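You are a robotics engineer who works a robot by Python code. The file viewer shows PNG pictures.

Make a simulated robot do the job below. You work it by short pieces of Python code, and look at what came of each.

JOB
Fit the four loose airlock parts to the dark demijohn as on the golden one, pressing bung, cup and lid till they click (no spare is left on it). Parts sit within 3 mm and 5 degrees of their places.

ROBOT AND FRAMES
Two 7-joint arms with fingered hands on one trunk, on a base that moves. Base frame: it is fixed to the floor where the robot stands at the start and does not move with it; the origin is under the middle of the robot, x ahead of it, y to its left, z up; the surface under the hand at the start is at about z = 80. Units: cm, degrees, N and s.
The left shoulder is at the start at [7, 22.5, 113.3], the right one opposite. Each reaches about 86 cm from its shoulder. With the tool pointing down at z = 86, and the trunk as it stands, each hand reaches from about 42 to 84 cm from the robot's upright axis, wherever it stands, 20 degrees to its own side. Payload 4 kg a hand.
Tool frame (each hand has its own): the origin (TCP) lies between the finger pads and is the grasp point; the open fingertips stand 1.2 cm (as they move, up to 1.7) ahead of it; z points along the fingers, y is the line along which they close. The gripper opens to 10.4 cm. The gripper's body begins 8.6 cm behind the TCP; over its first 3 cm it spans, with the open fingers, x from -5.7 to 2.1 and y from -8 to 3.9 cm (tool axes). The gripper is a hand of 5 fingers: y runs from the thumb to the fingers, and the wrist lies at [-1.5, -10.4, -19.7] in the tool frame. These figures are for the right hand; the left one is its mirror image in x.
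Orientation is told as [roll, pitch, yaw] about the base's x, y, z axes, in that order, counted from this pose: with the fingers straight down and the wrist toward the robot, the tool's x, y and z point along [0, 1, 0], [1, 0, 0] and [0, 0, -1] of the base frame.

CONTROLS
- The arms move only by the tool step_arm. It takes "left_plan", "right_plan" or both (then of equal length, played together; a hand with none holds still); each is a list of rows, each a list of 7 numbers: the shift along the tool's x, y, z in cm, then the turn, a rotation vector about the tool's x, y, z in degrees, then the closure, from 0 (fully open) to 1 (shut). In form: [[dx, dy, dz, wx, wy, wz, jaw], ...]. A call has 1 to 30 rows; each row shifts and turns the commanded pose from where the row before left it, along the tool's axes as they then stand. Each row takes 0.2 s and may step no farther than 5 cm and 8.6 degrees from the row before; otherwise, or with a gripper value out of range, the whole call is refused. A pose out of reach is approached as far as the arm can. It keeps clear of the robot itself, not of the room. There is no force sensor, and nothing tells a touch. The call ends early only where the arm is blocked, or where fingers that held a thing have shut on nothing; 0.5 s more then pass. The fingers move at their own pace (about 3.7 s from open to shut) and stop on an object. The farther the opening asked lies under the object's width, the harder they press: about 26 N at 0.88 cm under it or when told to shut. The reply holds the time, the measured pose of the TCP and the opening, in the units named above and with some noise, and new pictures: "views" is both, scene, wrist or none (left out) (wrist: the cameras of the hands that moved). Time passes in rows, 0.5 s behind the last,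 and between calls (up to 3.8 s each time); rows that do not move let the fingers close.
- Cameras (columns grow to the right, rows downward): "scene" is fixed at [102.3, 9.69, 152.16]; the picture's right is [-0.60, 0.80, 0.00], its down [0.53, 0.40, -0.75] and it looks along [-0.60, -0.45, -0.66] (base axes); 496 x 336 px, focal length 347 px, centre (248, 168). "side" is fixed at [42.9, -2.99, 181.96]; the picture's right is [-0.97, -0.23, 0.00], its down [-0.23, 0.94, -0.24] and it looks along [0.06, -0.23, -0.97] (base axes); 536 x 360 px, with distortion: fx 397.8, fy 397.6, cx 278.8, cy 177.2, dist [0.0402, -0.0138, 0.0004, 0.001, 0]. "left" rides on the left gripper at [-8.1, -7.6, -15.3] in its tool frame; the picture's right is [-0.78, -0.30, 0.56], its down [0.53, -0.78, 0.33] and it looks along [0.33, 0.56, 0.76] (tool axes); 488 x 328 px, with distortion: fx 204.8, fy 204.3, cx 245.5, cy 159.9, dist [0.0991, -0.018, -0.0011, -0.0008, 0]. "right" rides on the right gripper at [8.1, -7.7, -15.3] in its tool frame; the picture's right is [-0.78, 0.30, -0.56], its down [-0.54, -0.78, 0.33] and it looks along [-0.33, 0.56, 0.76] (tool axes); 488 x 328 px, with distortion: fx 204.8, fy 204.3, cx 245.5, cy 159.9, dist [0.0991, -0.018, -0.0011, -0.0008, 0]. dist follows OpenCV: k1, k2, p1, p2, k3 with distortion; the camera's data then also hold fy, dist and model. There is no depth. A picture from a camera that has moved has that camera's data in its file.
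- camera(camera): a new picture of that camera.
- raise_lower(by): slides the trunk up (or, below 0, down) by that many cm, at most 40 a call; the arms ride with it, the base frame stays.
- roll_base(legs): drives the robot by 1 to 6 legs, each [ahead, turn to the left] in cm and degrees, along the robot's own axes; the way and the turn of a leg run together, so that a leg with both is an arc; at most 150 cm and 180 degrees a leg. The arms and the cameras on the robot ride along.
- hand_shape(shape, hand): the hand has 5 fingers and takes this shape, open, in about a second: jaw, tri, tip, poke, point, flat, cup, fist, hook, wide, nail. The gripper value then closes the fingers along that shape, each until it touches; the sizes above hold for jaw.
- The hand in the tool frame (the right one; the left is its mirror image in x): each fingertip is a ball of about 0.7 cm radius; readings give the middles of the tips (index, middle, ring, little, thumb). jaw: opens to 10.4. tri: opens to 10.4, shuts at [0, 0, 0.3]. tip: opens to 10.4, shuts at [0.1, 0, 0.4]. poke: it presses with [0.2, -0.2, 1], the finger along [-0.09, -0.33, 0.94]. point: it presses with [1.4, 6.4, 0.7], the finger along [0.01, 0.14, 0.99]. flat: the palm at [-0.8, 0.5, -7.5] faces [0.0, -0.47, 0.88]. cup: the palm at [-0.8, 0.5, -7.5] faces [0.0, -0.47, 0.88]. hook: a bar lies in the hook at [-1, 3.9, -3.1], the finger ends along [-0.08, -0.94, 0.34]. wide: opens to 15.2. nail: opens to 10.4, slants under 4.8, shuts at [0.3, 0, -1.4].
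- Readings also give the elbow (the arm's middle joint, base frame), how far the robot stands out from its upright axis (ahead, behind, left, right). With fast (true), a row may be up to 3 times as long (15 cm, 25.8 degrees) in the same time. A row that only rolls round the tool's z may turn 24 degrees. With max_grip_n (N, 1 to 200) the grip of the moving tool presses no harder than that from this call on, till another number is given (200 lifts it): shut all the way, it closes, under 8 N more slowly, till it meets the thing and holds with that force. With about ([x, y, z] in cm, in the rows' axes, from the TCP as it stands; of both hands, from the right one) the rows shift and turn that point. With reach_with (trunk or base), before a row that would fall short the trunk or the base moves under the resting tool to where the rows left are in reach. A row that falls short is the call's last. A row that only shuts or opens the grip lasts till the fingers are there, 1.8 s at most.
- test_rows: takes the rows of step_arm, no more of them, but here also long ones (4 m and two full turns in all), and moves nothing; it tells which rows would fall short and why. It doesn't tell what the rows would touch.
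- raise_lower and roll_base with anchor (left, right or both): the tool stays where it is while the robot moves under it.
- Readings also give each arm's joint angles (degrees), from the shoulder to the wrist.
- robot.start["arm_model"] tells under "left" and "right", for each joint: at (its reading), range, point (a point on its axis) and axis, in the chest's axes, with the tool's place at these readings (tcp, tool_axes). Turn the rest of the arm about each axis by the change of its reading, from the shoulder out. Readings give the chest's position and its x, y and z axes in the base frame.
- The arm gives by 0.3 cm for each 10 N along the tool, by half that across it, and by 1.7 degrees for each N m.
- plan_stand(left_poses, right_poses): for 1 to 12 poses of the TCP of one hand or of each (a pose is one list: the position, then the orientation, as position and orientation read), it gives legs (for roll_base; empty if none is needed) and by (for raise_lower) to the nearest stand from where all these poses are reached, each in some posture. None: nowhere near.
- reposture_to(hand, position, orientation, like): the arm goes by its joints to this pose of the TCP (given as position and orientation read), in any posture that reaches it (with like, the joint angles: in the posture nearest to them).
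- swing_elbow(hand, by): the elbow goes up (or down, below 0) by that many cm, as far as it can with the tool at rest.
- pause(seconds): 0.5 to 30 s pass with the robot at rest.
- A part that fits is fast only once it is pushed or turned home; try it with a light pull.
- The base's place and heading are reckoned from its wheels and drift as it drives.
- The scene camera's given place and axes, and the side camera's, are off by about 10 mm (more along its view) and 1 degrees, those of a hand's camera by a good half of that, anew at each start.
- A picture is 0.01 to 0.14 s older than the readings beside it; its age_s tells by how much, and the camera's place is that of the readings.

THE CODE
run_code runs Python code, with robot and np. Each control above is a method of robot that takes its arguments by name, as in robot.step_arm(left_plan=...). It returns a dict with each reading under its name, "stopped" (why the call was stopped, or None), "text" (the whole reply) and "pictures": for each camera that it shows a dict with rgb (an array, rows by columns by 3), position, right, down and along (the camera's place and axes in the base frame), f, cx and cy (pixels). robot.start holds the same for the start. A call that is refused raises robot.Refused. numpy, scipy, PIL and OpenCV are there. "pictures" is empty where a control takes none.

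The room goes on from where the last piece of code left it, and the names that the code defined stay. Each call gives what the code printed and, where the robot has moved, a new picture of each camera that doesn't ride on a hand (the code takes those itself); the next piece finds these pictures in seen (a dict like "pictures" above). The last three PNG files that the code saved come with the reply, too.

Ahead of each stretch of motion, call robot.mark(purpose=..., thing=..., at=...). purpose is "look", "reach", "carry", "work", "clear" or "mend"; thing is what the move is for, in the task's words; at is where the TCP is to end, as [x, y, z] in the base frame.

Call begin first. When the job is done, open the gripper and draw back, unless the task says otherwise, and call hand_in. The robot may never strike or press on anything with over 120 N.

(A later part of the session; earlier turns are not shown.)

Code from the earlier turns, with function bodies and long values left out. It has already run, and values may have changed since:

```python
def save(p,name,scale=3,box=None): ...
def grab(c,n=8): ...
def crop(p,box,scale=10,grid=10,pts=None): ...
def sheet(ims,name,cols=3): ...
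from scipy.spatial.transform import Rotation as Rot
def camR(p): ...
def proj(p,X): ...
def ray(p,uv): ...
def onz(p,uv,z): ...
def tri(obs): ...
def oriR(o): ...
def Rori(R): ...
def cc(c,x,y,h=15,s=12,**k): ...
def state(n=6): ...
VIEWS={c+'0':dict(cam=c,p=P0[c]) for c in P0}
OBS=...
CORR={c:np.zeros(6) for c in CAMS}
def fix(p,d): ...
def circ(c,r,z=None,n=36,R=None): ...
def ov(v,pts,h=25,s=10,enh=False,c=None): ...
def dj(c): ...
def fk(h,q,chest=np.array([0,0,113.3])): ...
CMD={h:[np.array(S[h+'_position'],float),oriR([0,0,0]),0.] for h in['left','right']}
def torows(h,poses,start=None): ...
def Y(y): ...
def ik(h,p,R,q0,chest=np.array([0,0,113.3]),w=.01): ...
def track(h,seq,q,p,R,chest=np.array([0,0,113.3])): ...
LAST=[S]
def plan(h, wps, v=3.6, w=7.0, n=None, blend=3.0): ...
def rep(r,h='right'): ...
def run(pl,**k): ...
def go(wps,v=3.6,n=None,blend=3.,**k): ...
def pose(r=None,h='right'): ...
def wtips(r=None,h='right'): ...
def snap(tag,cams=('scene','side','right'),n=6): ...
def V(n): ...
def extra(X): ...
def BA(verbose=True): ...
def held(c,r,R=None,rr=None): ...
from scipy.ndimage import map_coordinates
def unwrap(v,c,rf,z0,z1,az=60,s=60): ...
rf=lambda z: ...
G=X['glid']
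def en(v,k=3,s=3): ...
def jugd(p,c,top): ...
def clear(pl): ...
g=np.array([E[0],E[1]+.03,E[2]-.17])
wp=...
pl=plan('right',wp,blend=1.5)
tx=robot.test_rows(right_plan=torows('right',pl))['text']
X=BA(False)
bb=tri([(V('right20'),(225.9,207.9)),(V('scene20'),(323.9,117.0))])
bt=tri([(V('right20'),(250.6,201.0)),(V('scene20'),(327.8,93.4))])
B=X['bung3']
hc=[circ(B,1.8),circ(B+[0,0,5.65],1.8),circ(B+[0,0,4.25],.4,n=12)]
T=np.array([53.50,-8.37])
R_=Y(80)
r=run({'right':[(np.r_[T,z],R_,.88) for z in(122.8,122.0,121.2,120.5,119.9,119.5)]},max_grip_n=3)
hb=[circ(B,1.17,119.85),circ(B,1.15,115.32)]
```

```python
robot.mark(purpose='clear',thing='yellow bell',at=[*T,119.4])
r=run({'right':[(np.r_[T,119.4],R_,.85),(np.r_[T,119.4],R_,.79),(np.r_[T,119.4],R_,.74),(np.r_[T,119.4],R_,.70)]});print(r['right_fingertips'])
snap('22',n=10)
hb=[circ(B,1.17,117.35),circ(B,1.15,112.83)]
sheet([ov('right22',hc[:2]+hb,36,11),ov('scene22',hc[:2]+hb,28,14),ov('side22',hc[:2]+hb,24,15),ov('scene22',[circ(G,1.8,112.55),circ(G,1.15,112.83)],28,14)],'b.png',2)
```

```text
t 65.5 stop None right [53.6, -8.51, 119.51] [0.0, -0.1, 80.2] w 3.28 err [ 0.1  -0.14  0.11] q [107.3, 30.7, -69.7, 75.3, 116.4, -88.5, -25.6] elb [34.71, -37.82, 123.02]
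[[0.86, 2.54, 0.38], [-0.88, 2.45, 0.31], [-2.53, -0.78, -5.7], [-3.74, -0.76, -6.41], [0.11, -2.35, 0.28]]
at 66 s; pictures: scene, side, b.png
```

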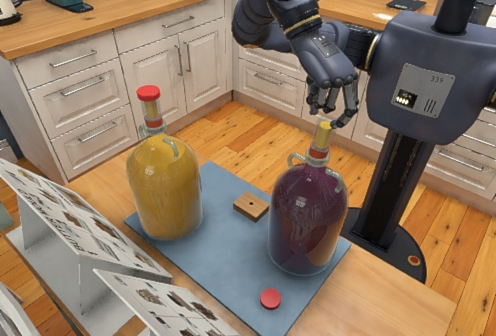

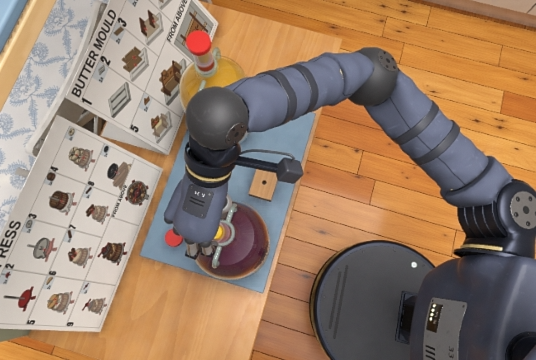

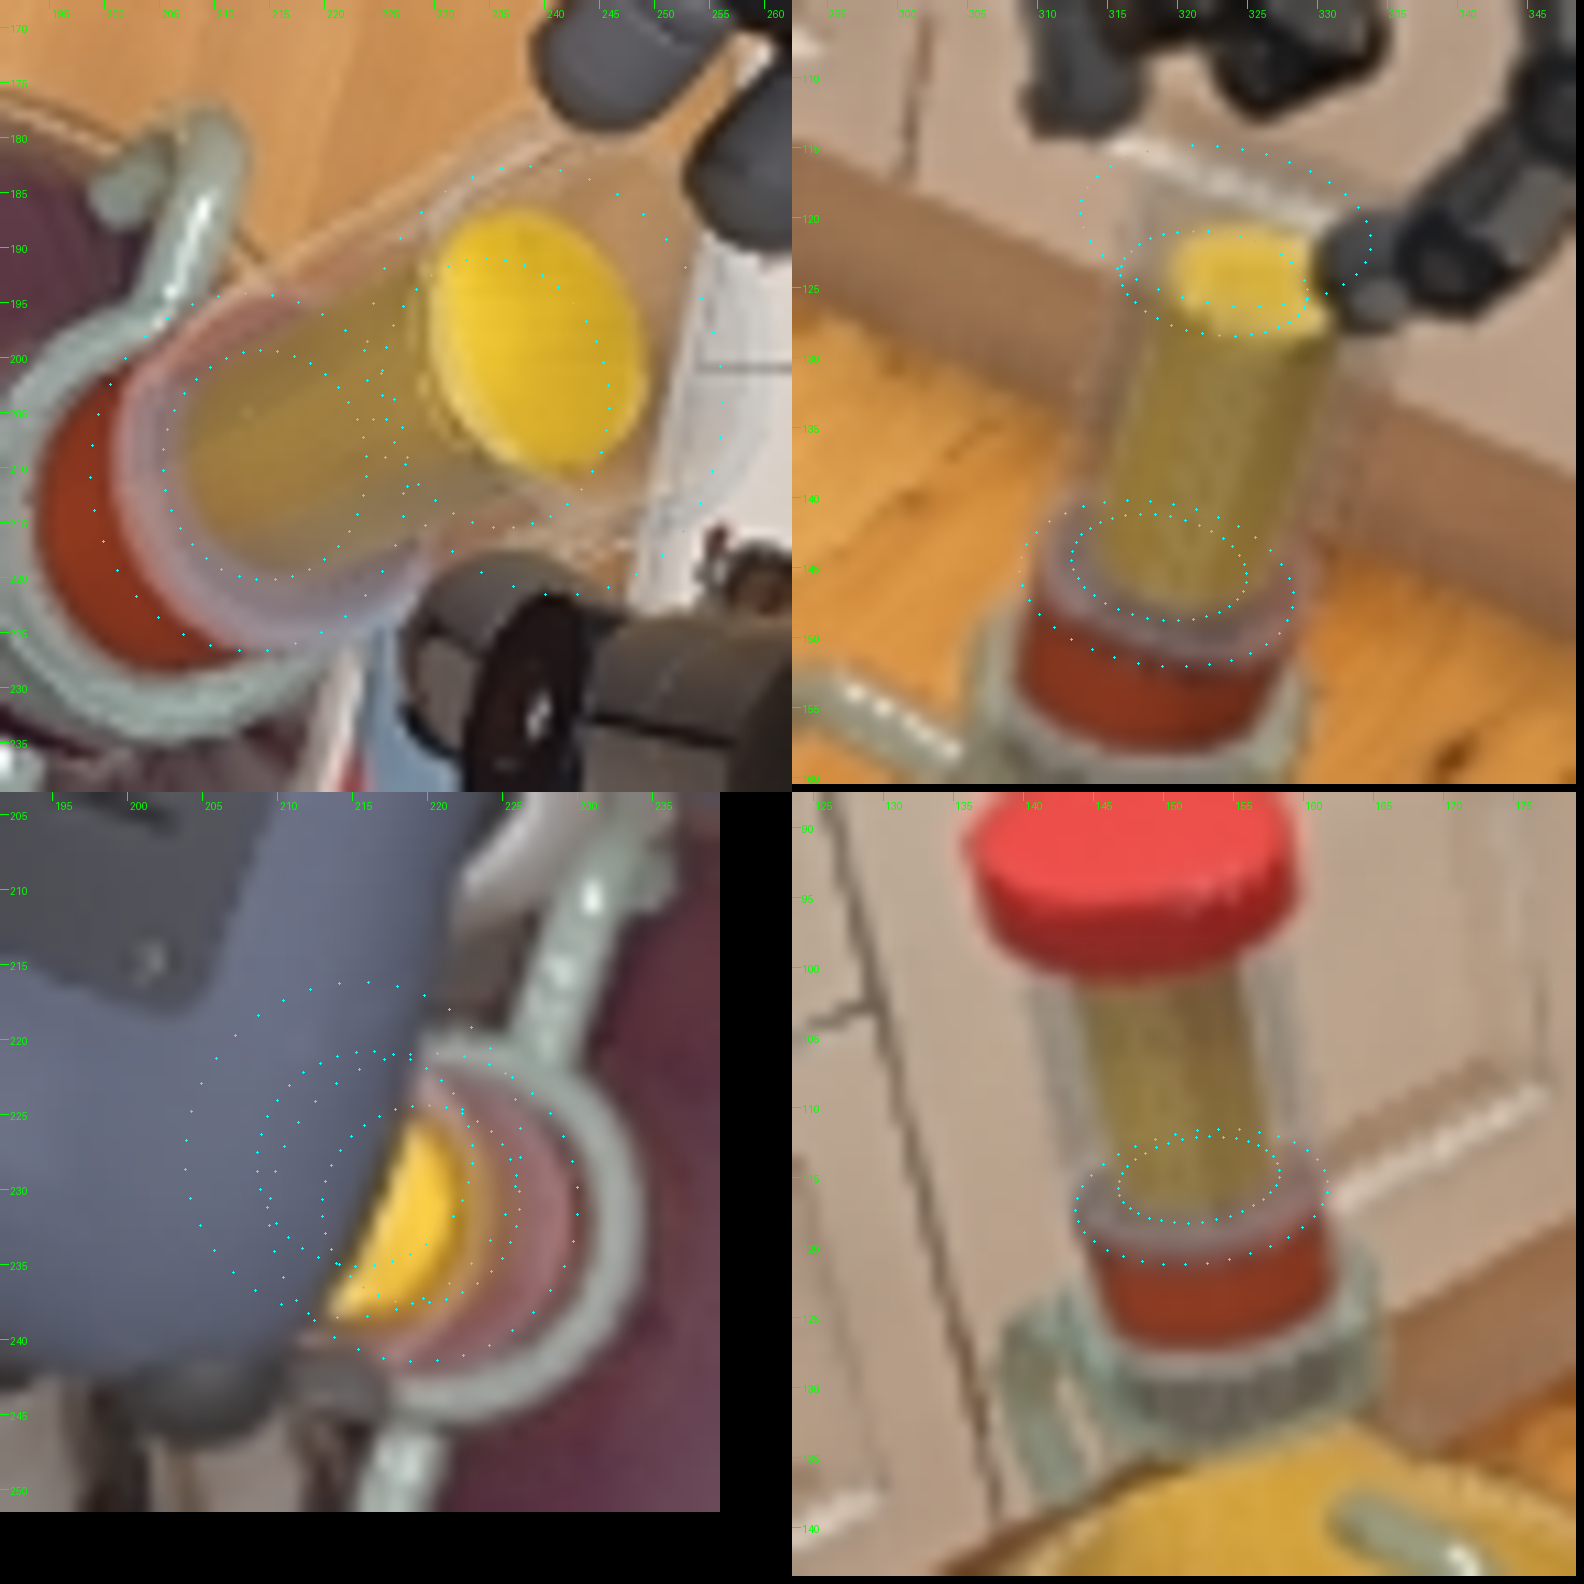

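```python
robot.mark(purpose='clear',thing='yellow bell',at=[*T,122])
r=run({'right':[(np.r_[T,z],R_,.70) for z in(119.8,120.7,122)]});print(r['right_fingertips'])
snap('23',n=10)
sheet([ov('right23',hc[:2]+hb,36,11),ov('scene23',hc[:2]+hb,28,14),ov('side23',hc[:2]+hb,24,15),cc(V('scene22'),328,130,28,14)],'b.png',2)
```

```text
t 66.6 stop None right [53.53, -8.45, 122.09] [0.0, 0.0, 80.2] w 3.04 err [ 0.03 -0.08  0.09] q [110.4, 29.1, -70.1, 71.6, 118.0, -90.7, -26.0] elb [34.81, -36.69, 124.54]
[[0.84, 2.19, 0.4], [-0.74, 2.35, 0.43], [-2.51, -0.68, -5.56], [-3.61, -0.82, -6.21], [0.11, -2.35, 0.28]]
at 67 s; pictures: scene, side, b.png
```

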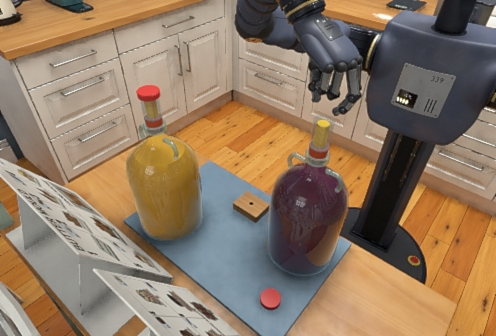

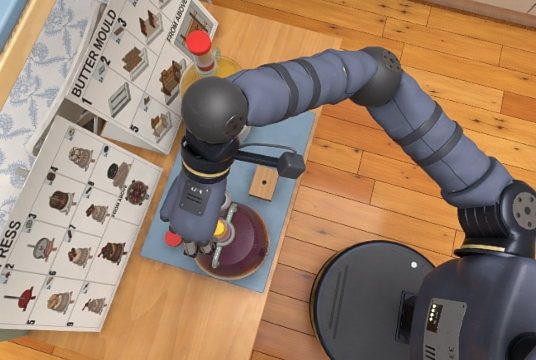

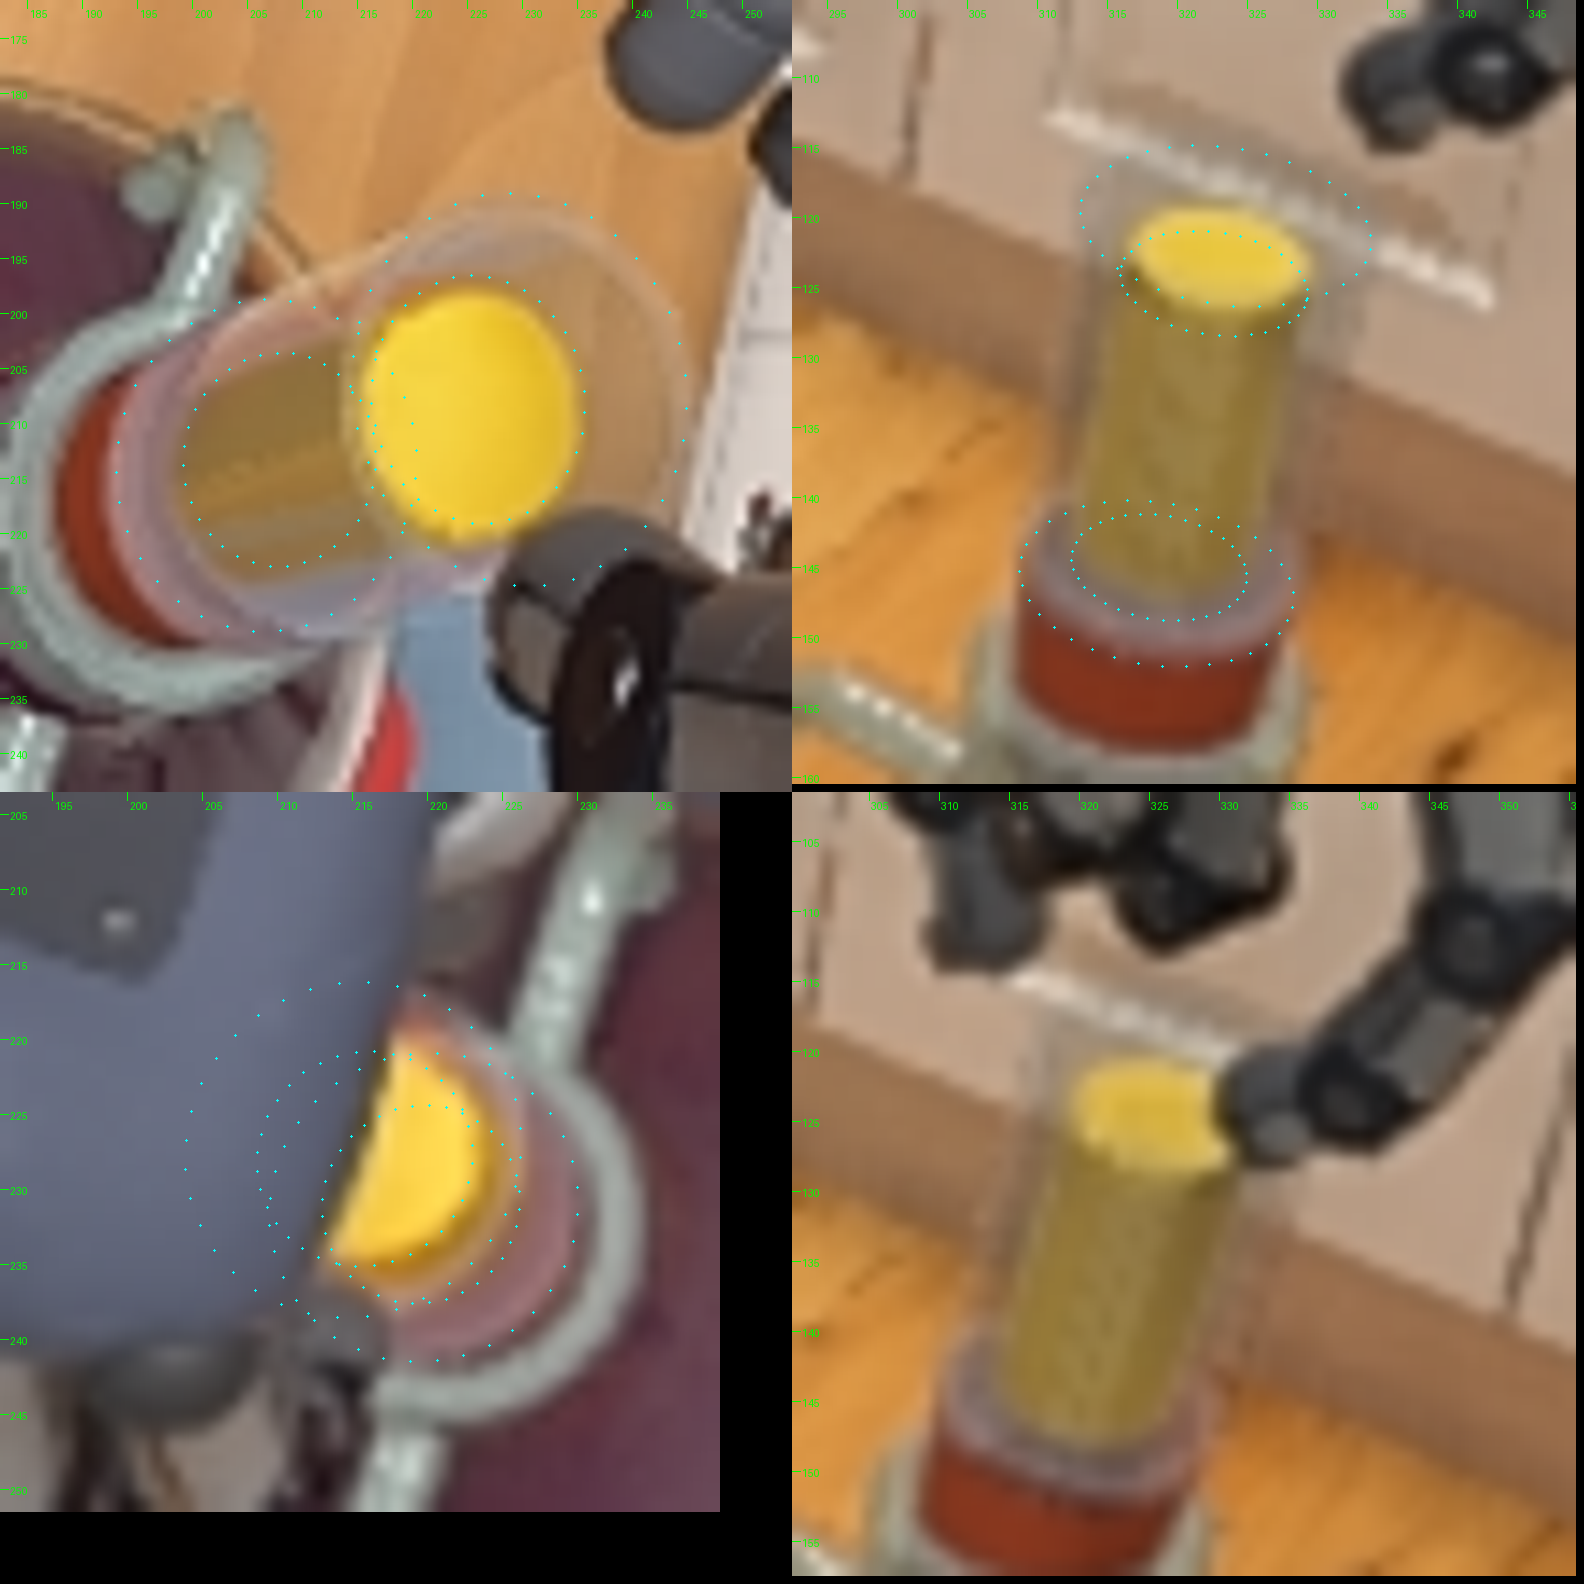

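```python
L=X['lid'].copy()
robot.mark(purpose='reach',thing='lid',at=[L[0],L[1],85])
r0=LAST[-1]
r=robot.roll_base(legs=[[8,0]]);LAST.append(r);print(r['text'])
d=np.array(r['robot x, y, heading'])-np.array(r0['robot x, y, heading']);print(d)
Rz=Rot.from_euler('z',d[2],degrees=True).as_matrix()
CMD['right'][0]=Rz@CMD['right'][0]+[d[0],d[1],0];CMD['right'][1]=Rz@CMD['right'][1]
CMD['left'][0]=Rz@CMD['left'][0]+[d[0],d[1],0];CMD['left'][1]=Rz@CMD['left'][1]
rep(r)
snap('24')
lp=[circ(L,2.15),circ(L,2.15,81.0)]
save(V('right24'),'a.png',2)
sheet([ov('right24',hc[:2]+hb,36,8),ov('right24',lp,36,8),ov('scene24',[wtips()[[0,1,4]]],36,8),ov('side24',hc[:2]+hb,18,16),ov('side24',[wtips()[[0,1,4]]],36,8),ov('scene24',lp,18,16)],'b.png',3)
```

```text
time: 68.3
left_position: [52.92, 23.96, 121.07]
left_orientation: [0.0, 0.0, 10.2]
left_width: 10.34
left_shape: jaw
left_fingertips: [[-0.56, 5.74, 0.35], [1.06, 5.97, 0.53], [2.81, 5.92, 0.01], [4.32, 5.64, -1.94], [0.01, -5.93, 0.27]]
left_joint angles: [126.7, 55.2, -79.3, 112.7, -88.9, 105.0, -114.5]
left_elbow: [31.51, 48.5, 125.99]
right_position: [61.45, -8.52, 122.05]
right_orientation: [0.0, -0.1, 80.1]
right_width: 2.99
right_shape: tri
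right_fingertips: [[0.84, 2.19, 0.4], [-0.93, 2.2, 0.4], [-2.51, -0.68, -5.56], [-3.61, -0.82, -6.21], [0.11, -2.35, 0.28]]
right_joint angles: [110.4, 29.1, -70.1, 71.6, 118.0, -90.8, -26.1]
right_elbow: [42.74, -36.65, 124.27]
trunk travel left (down, up): [-62.8, 31.2]
robot x, y, heading: [8.01, 0.16, -0.0]
stands out: [59.9, 27.0, 55.5, 44.7]
chest position: [8.3, 0.04, 113.41]
chest axes: [[1.0, -0.0013, 0.0011], [0.0013, 1.0, 0.0], [-0.0011, 0.0, 1.0]]
[ 7.94  0.06 -0.1 ]
t 68.3 stop None right [61.45, -8.52, 122.05] [0.0, -0.1, 80.1] w 2.99 err [ 0.02 -0.12  0.05] q [110.4, 29.1, -70.1, 71.6, 118.0, -90.8, -26.1] elb [42.74, -36.65, 124.27]
at 68 s; pictures: scene, side, a.png, b.png
```

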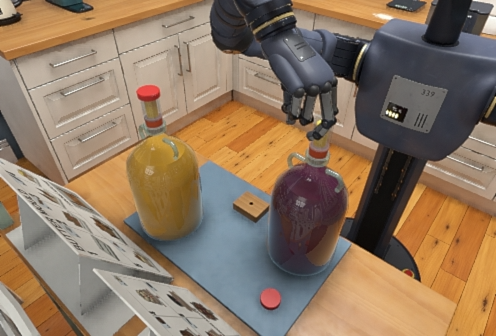

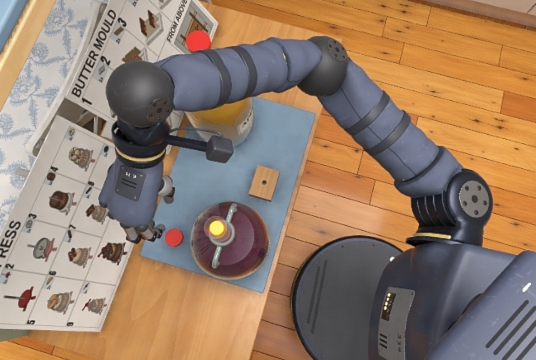

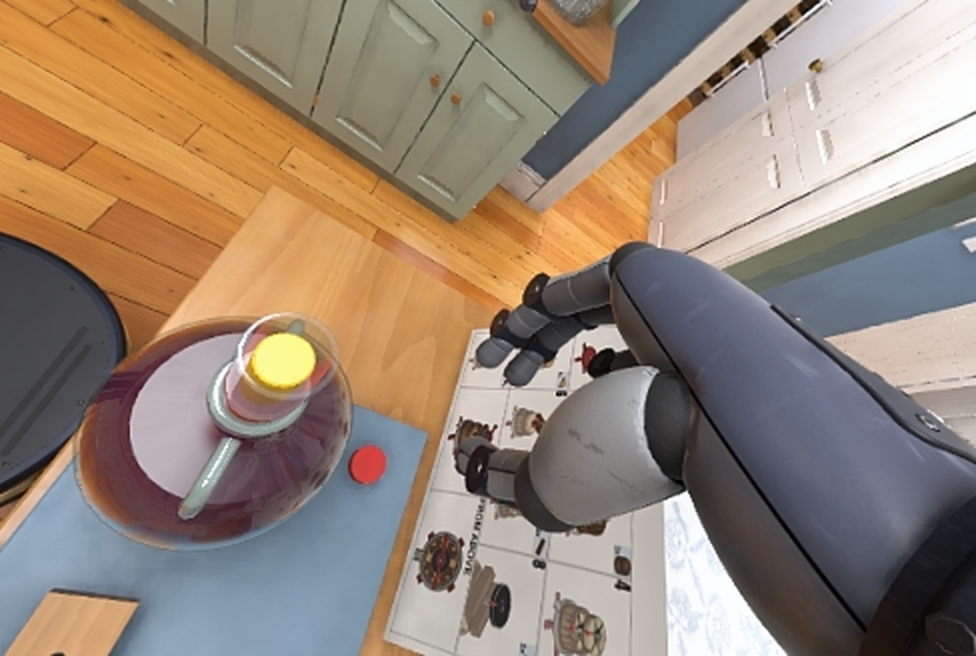

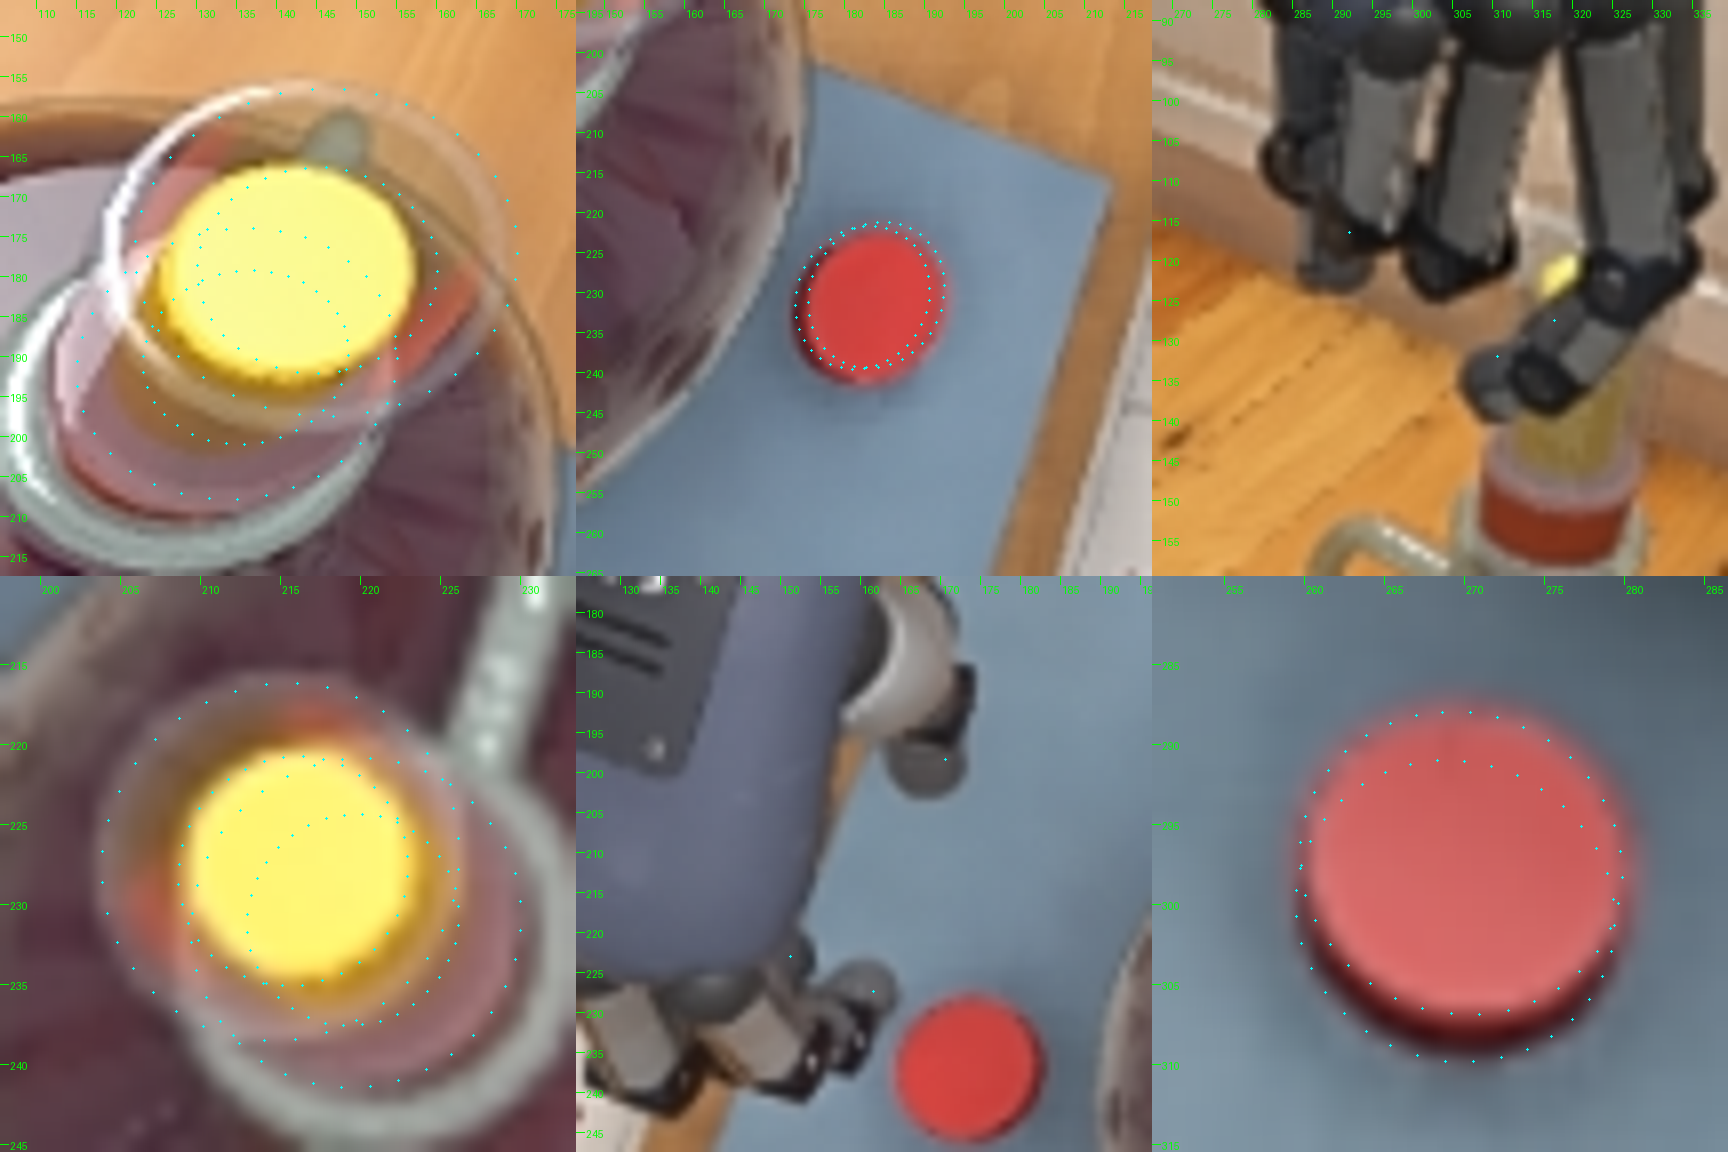

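```python
OFF=np.array([.25,0,0])
g=L-OFF
wp=[((67,-7.2,116),Y(104),.5),((g[0],g[1],106),Y(108),.42),((g[0],g[1],84.8),Y(108),.40)]
pl=plan('right',wp,blend=1.5);print(len(pl));clear([(p+OFF,R,j) for p,R,j in pl]+[(np.r_[L[:2],82.2],Y(108),0)])
tx=robot.test_rows(right_plan=torows('right',pl+[(np.r_[g[:2],82.2],Y(108),.4)]))['text'];print(tx)
if tx.startswith('every'):
    robot.mark(purpose='reach',thing='lid',at=[g[0],g[1],84.8])
    r=run({'right':pl},max_grip_n=14);print(r['right_fingertips'])
    snap('25');VIEWS['right25']['p']['position']+=OFF
    save(V('right25'),'a.png',2)
    sheet([ov('right25',lp,36,10),ov('scene25',lp+[wtips()[[0,1,4]]+OFF],36,10),ov('side25',lp+[wtips()[[0,1,4]]+OFF],36,10),ov('scene25',hc[:2]+hb,24,15)],'b.png',2)
```

```text
15
dark [np.float64(3.1), np.float64(10.3), np.float64(7.6), np.float64(7.0), np.float64(10.2), np.float64(5.0), np.float64(7.0), np.float64(5.6), np.float64(6.5), np.float64(6.1)]
gold [np.float64(12.4), np.float64(13.9), np.float64(17.3), np.float64(22.4), np.float64(27.8), np.float64(24.9), np.float64(19.9), np.float64(27.4), np.float64(27.6), np.float64(21.6)]
every row is in reach
right fingertips at the last pose, as now bent (base frame): [[67.8, -4.9, 81.8], [69.5, -4.4, 81.8], [72.0, -6.6, 87.7], [73.0, -6.4, 88.3], [70.1, -8.9, 81.9]]
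t 71.6 stop None right [69.42, -6.86, 84.73] [0.3, -0.1, 108.3] w 6.21 err [ 0.21 -0.25 -0.07] q [75.8, 16.7, -75.7, 48.6, 109.8, -81.7, -81.0] elb [46.43, -30.21, 105.95]
[[0.88, 3.79, 0.44], [-0.99, 3.82, 0.49], [-2.51, -0.68, -5.56], [-3.61, -0.82, -6.21], [-0.01, -3.91, 0.3]]
at 72 s; pictures: scene, side, a.png, b.png
```

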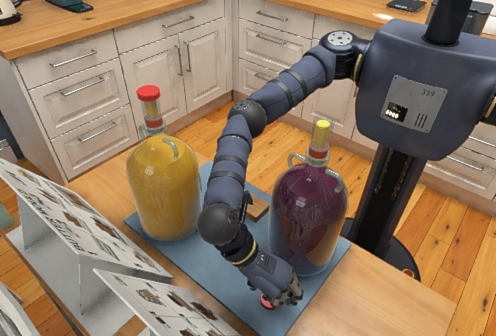

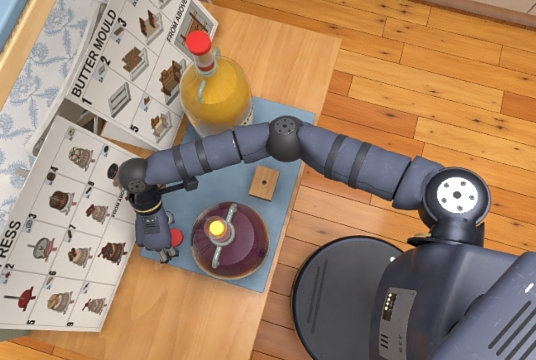

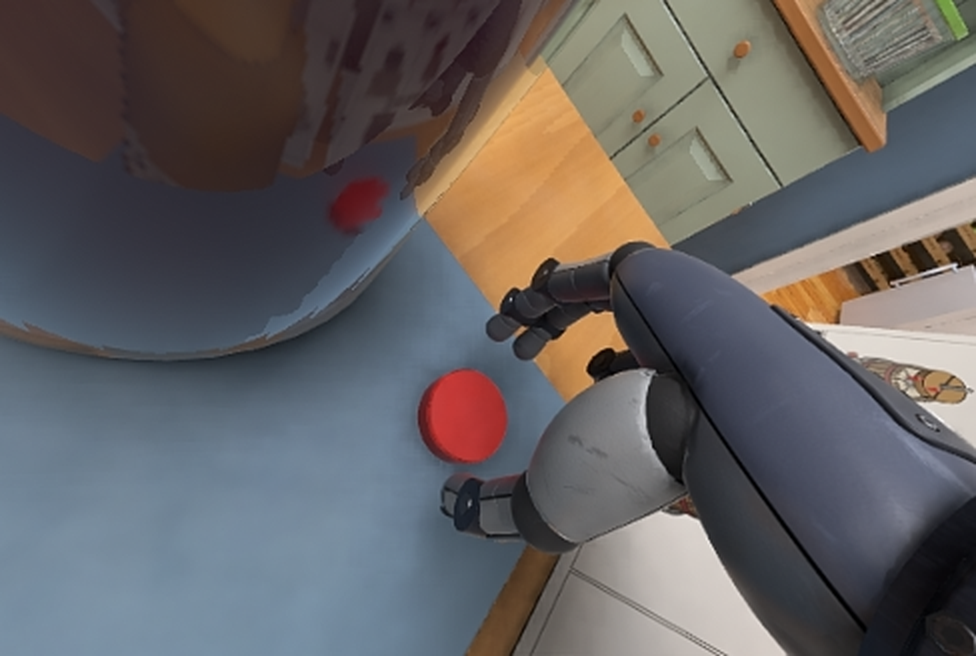

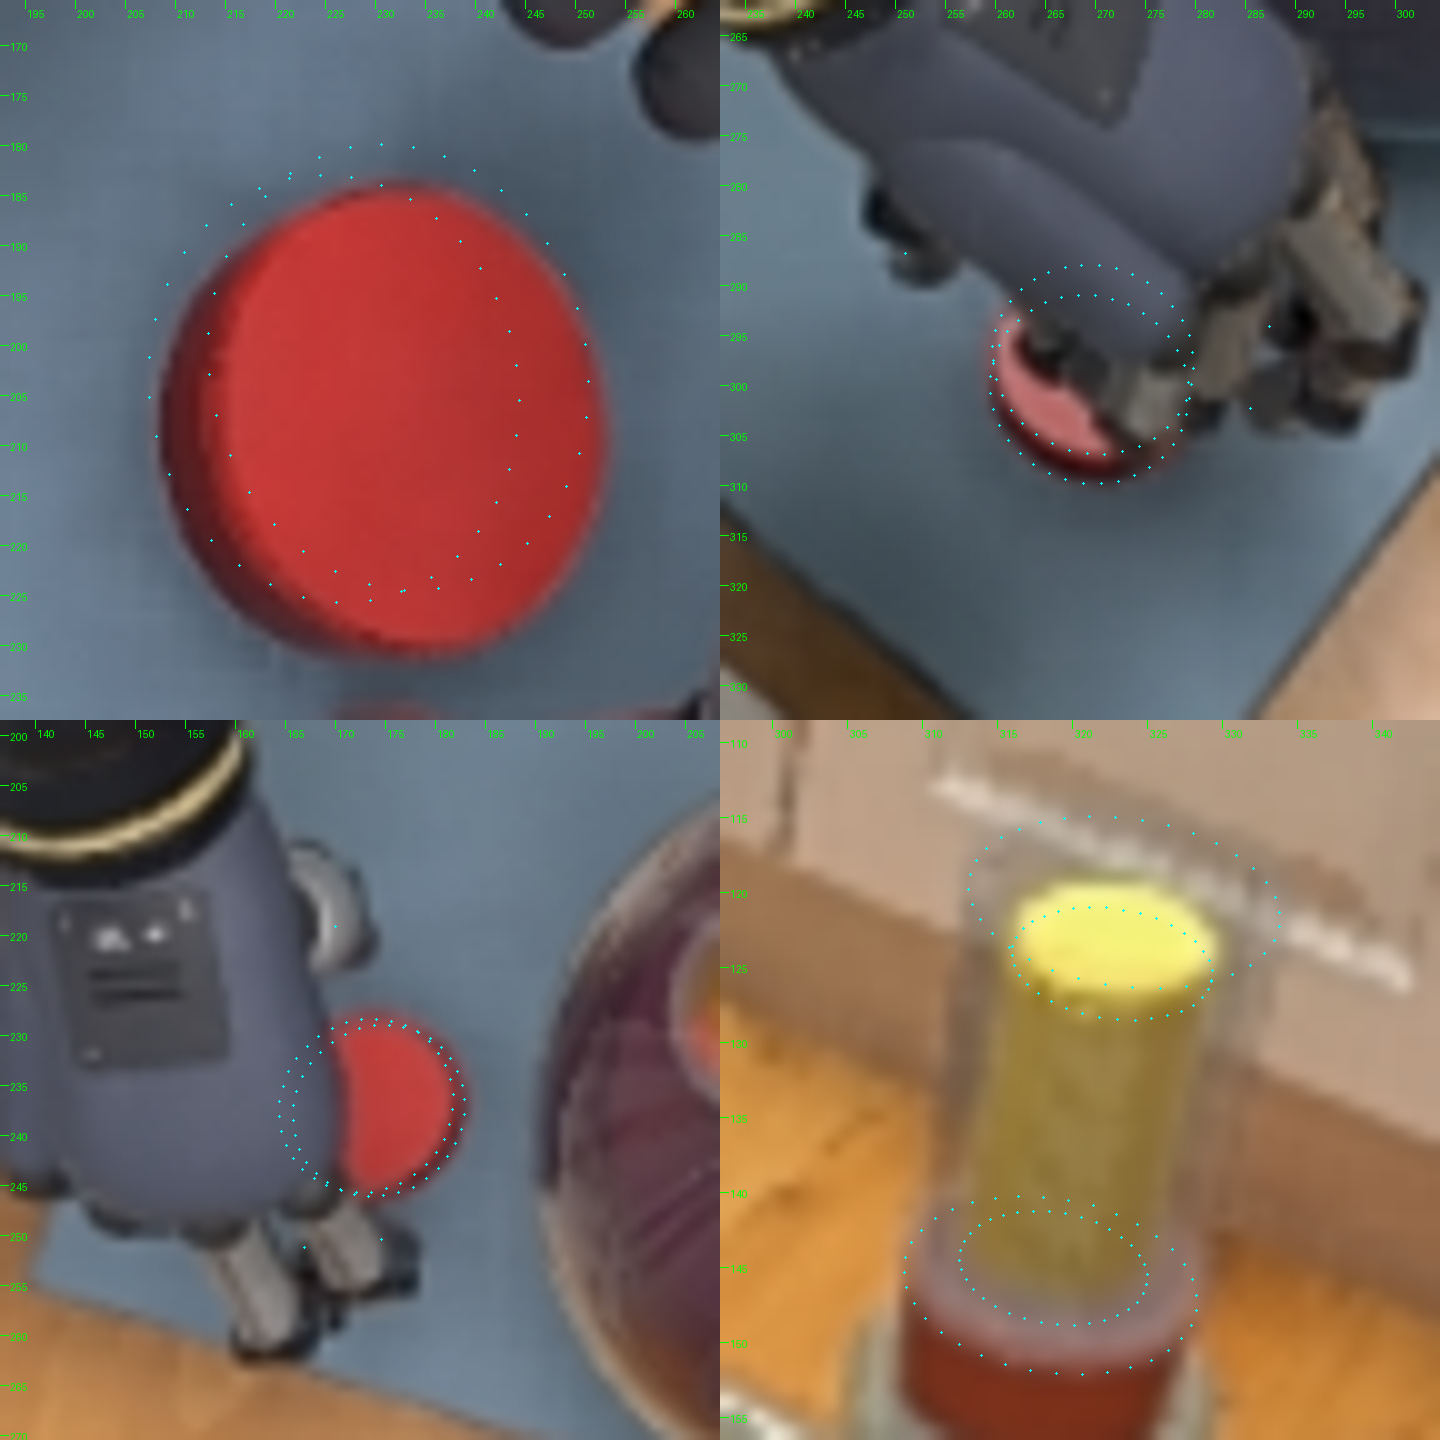

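```python
def toolcam(v):
    p=fix(VIEWS[v]['p'],CORR['right']);t,R=pose(VIEWS[v]['r']);q=dict(p)
    q['position']=R.T@(p['position']-t)
    for k in['right','down','along']:q[k]=R.T@p[k]
    return q
tc=[toolcam('right%d'%i) for i in range(1,24)]
TC=dict(tc[0])
for k in['position','right','down','along']:TC[k]=np.mean([t[k] for t in tc],0)
print(TC['position'],np.std([t['position'] for t in tc],0))
print('lid',onz(TC,(233.6,207.0),2.45),'bung held',onz(TC,(249.9,200.2),-.4),'cup',onz(TC,(249.8,200.3),-.5),'bell',onz(TC,(250.6,201),-.3))
def ycurve(v,c,r=1.15,zs=np.arange(112,114.6,.05)):
    p=V(v);d=p['position'][:2]-c[:2];a0=np.arctan2(d[1],d[0]);A=a0+np.radians(np.linspace(-30,30,15))
    Z,AA=np.meshgrid(zs,A,indexing='ij');uv=proj(p,np.stack([c[0]+r*np.cos(AA),c[1]+r*np.sin(AA),Z],-1).reshape(-1,3))
    a=p['rgbf'];y=map_coordinates(a[...,1]-a[...,2],[uv[:,1],uv[:,0]],order=3).reshape(Z.shape).mean(1)
    i0=np.argmin(y[:30]);m=(y[i0]+y[-8:].mean())/2;i=i0+np.argmax(y[i0:]>m);return round(zs[i],2)
G=X['glid'];Bc=B+[-.12,-.04,0]
print('gold',[ycurve(v,G) for v in['scene0','scene23','scene25','right0','side0']],'mine',[ycurve(v,Bc) for v in['scene23','scene25','right23']])
f1=lambda z:1.15+0*z
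sheet([unwrap('scene25',G,f1,111,115,s=120),unwrap('scene25',Bc,f1,111,115,s=120),unwrap('right0',G,f1,111,115,s=120),unwrap('right23',Bc,f1,111,115,s=120)],'a.png',4)
```

```text
[  8.22729316  -7.24248678 -14.90901547] [0.08945892 0.10620278 0.08588565]
lid [-0.10364845 -0.08451006  2.45      ] bung held [ 0.02366893  0.03012663 -0.4       ] cup [ 0.086482   -0.03309749 -0.5       ] bell [-0.12448553  0.05090271 -0.3       ]
gold [np.float64(113.1), np.float64(113.05), np.float64(113.1), np.float64(113.1), np.float64(113.1)] mine [np.float64(113.2), np.float64(113.2), np.float64(112.85)]
at 72 s; pictures: a.png
```

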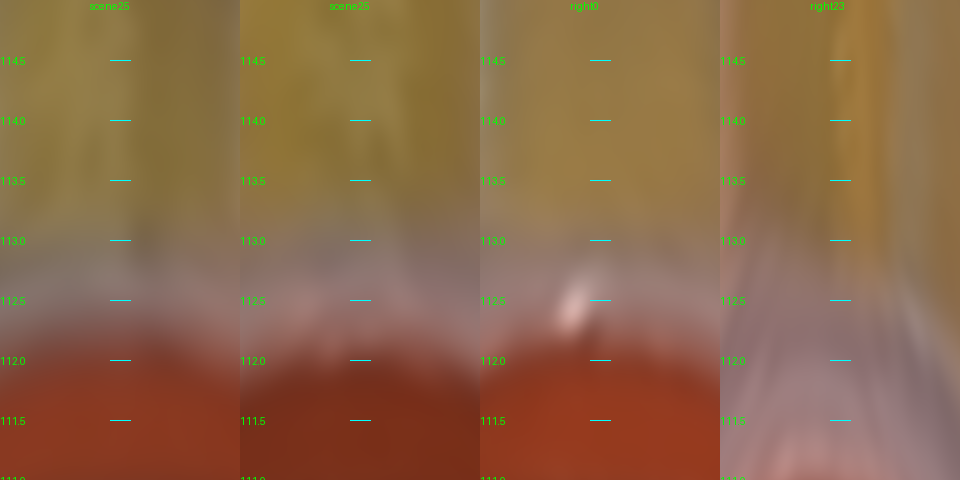

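```python
R_=Y(108);g=CMD['right'][0]+R_@np.array([-.12,-.08,0]);g[2]=82.25
robot.mark(purpose='reach',thing='lid',at=list(g))
pl=plan('right',[(g,R_,.44)],n=4)+[(g,R_,.75),(g,R_,.75)]
r=run({'right':pl},max_grip_n=12);print(r['right_fingertips'])
snap('26')
def TV(v):
    q=dict(TC);q['rgb']=VIEWS[v]['p']['rgb'];q['rgbf']=VIEWS[v]['p']['rgbf'];return q
tl=[circ((0,0,-.05),2.2),circ((0,0,1.25),2.2),np.array(r['right_fingertips'])[[0,1,4]]]
sheet([ov(TV('right26'),tl,36,10),ov('scene26',lp,24,15)],'b.png',2)
```

```text
t 74.3 stop None right [69.56, -6.7, 82.39] [0.2, 0.0, 108.1] w 3.67 err [ 0.21 -0.05  0.14] q [73.9, 15.3, -75.6, 45.5, 108.9, -80.6, -83.7] elb [46.48, -29.24, 104.94]
[[0.94, 2.33, 0.42], [-0.92, 2.43, 0.33], [-2.46, -0.72, -6.24], [-3.65, -0.73, -6.77], [0.02, -2.73, 0.27]]
at 74 s; pictures: scene, side, b.png
```

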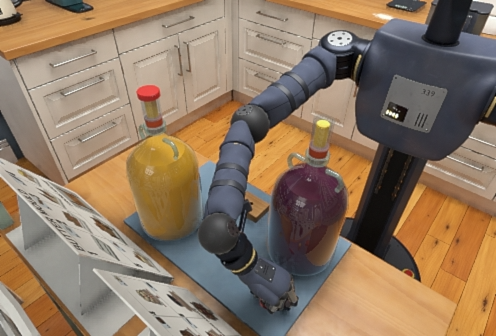

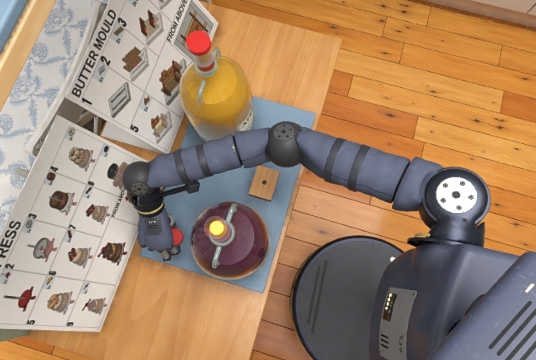

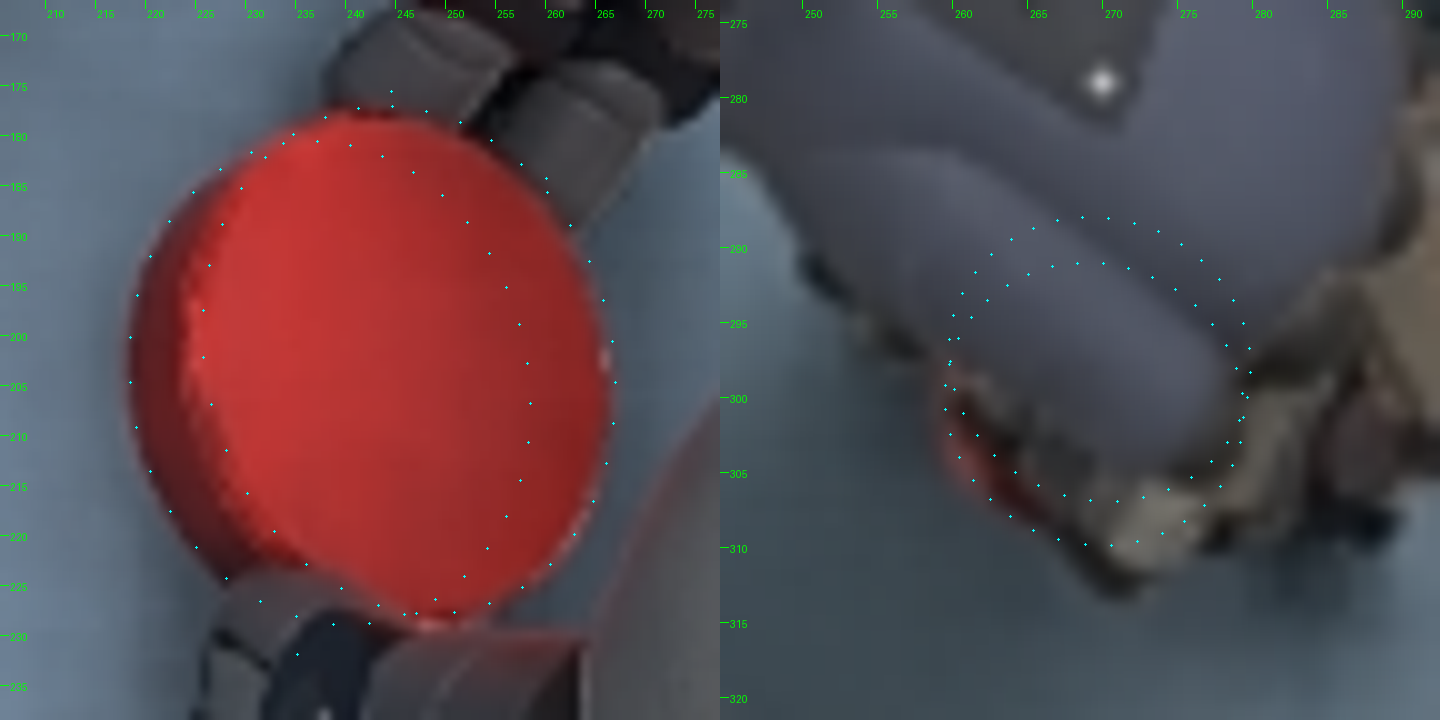

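```python
T=np.array([53.45,-8.40])
robot.mark(purpose='carry',thing='lid',at=[*T,120.1])
wp=[((g[0],g[1],106),Y(108),.75),((66,-7.3,117),Y(100),.75),((60,-8,121.3),Y(94),.75),((*T,121.3),Y(90),.75),((*T,120.1),Y(90),.75)]
pl=plan('right',wp,v=3.2,blend=1.5);print(len(pl));clear([(p+OFF,R,j) for p,R,j in pl])
tx=robot.test_rows(right_plan=torows('right',pl))['text'];print(tx)
if tx.startswith('every'):
    r=run({'right':pl});print(r['right_fingertips'])
    snap('27',n=10);VIEWS['right27']['p']['position']+=OFF
    hl=[held((0,0,.08),2.2)+OFF,held((0,0,1.28),2.2)+OFF]
    sheet([ov('right27',hc[:2]+hl,44,9),ov('scene27',hc[:2]+hl,33,12),ov('side27',hc[:2]+hl,24,15),ov(TV('right27'),tl,36,10)],'b.png',2)
```

```text
18
dark [np.float64(3.4), np.float64(10.5), np.float64(7.8), np.float64(7.1), np.float64(6.5), np.float64(5.2), np.float64(5.8), np.float64(3.1), np.float64(0.7), np.float64(0.8)]
gold [np.float64(12.4), np.float64(14.1), np.float64(17.3), np.float64(22.3), np.float64(27.7), np.float64(24.9), np.float64(19.9), np.float64(27.3), np.float64(27.6), np.float64(21.6)]
every row is in reach
right fingertips at the last pose, as now bent (base frame): [[52.8, -6.2, 119.7], [54.6, -6.2, 119.8], [56.2, -9.3, 126.3], [57.3, -9.3, 126.8], [53.7, -11.4, 119.8]]
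t 78.2 stop None right [53.66, -8.59, 120.13] [0.3, 0.2, 90.2] w 3.49 err [ 0.21 -0.19  0.03] q [107.5, 36.2, -66.2, 90.0, 123.5, -90.0, -23.4] elb [41.48, -40.58, 122.76]
[[0.87, 2.25, 0.43], [-0.97, 2.34, 0.47], [-2.55, -0.36, -6.58], [-3.75, -0.56, -7.04], [0.04, -2.87, 0.36]]
at 78 s; pictures: scene, side, b.png
```

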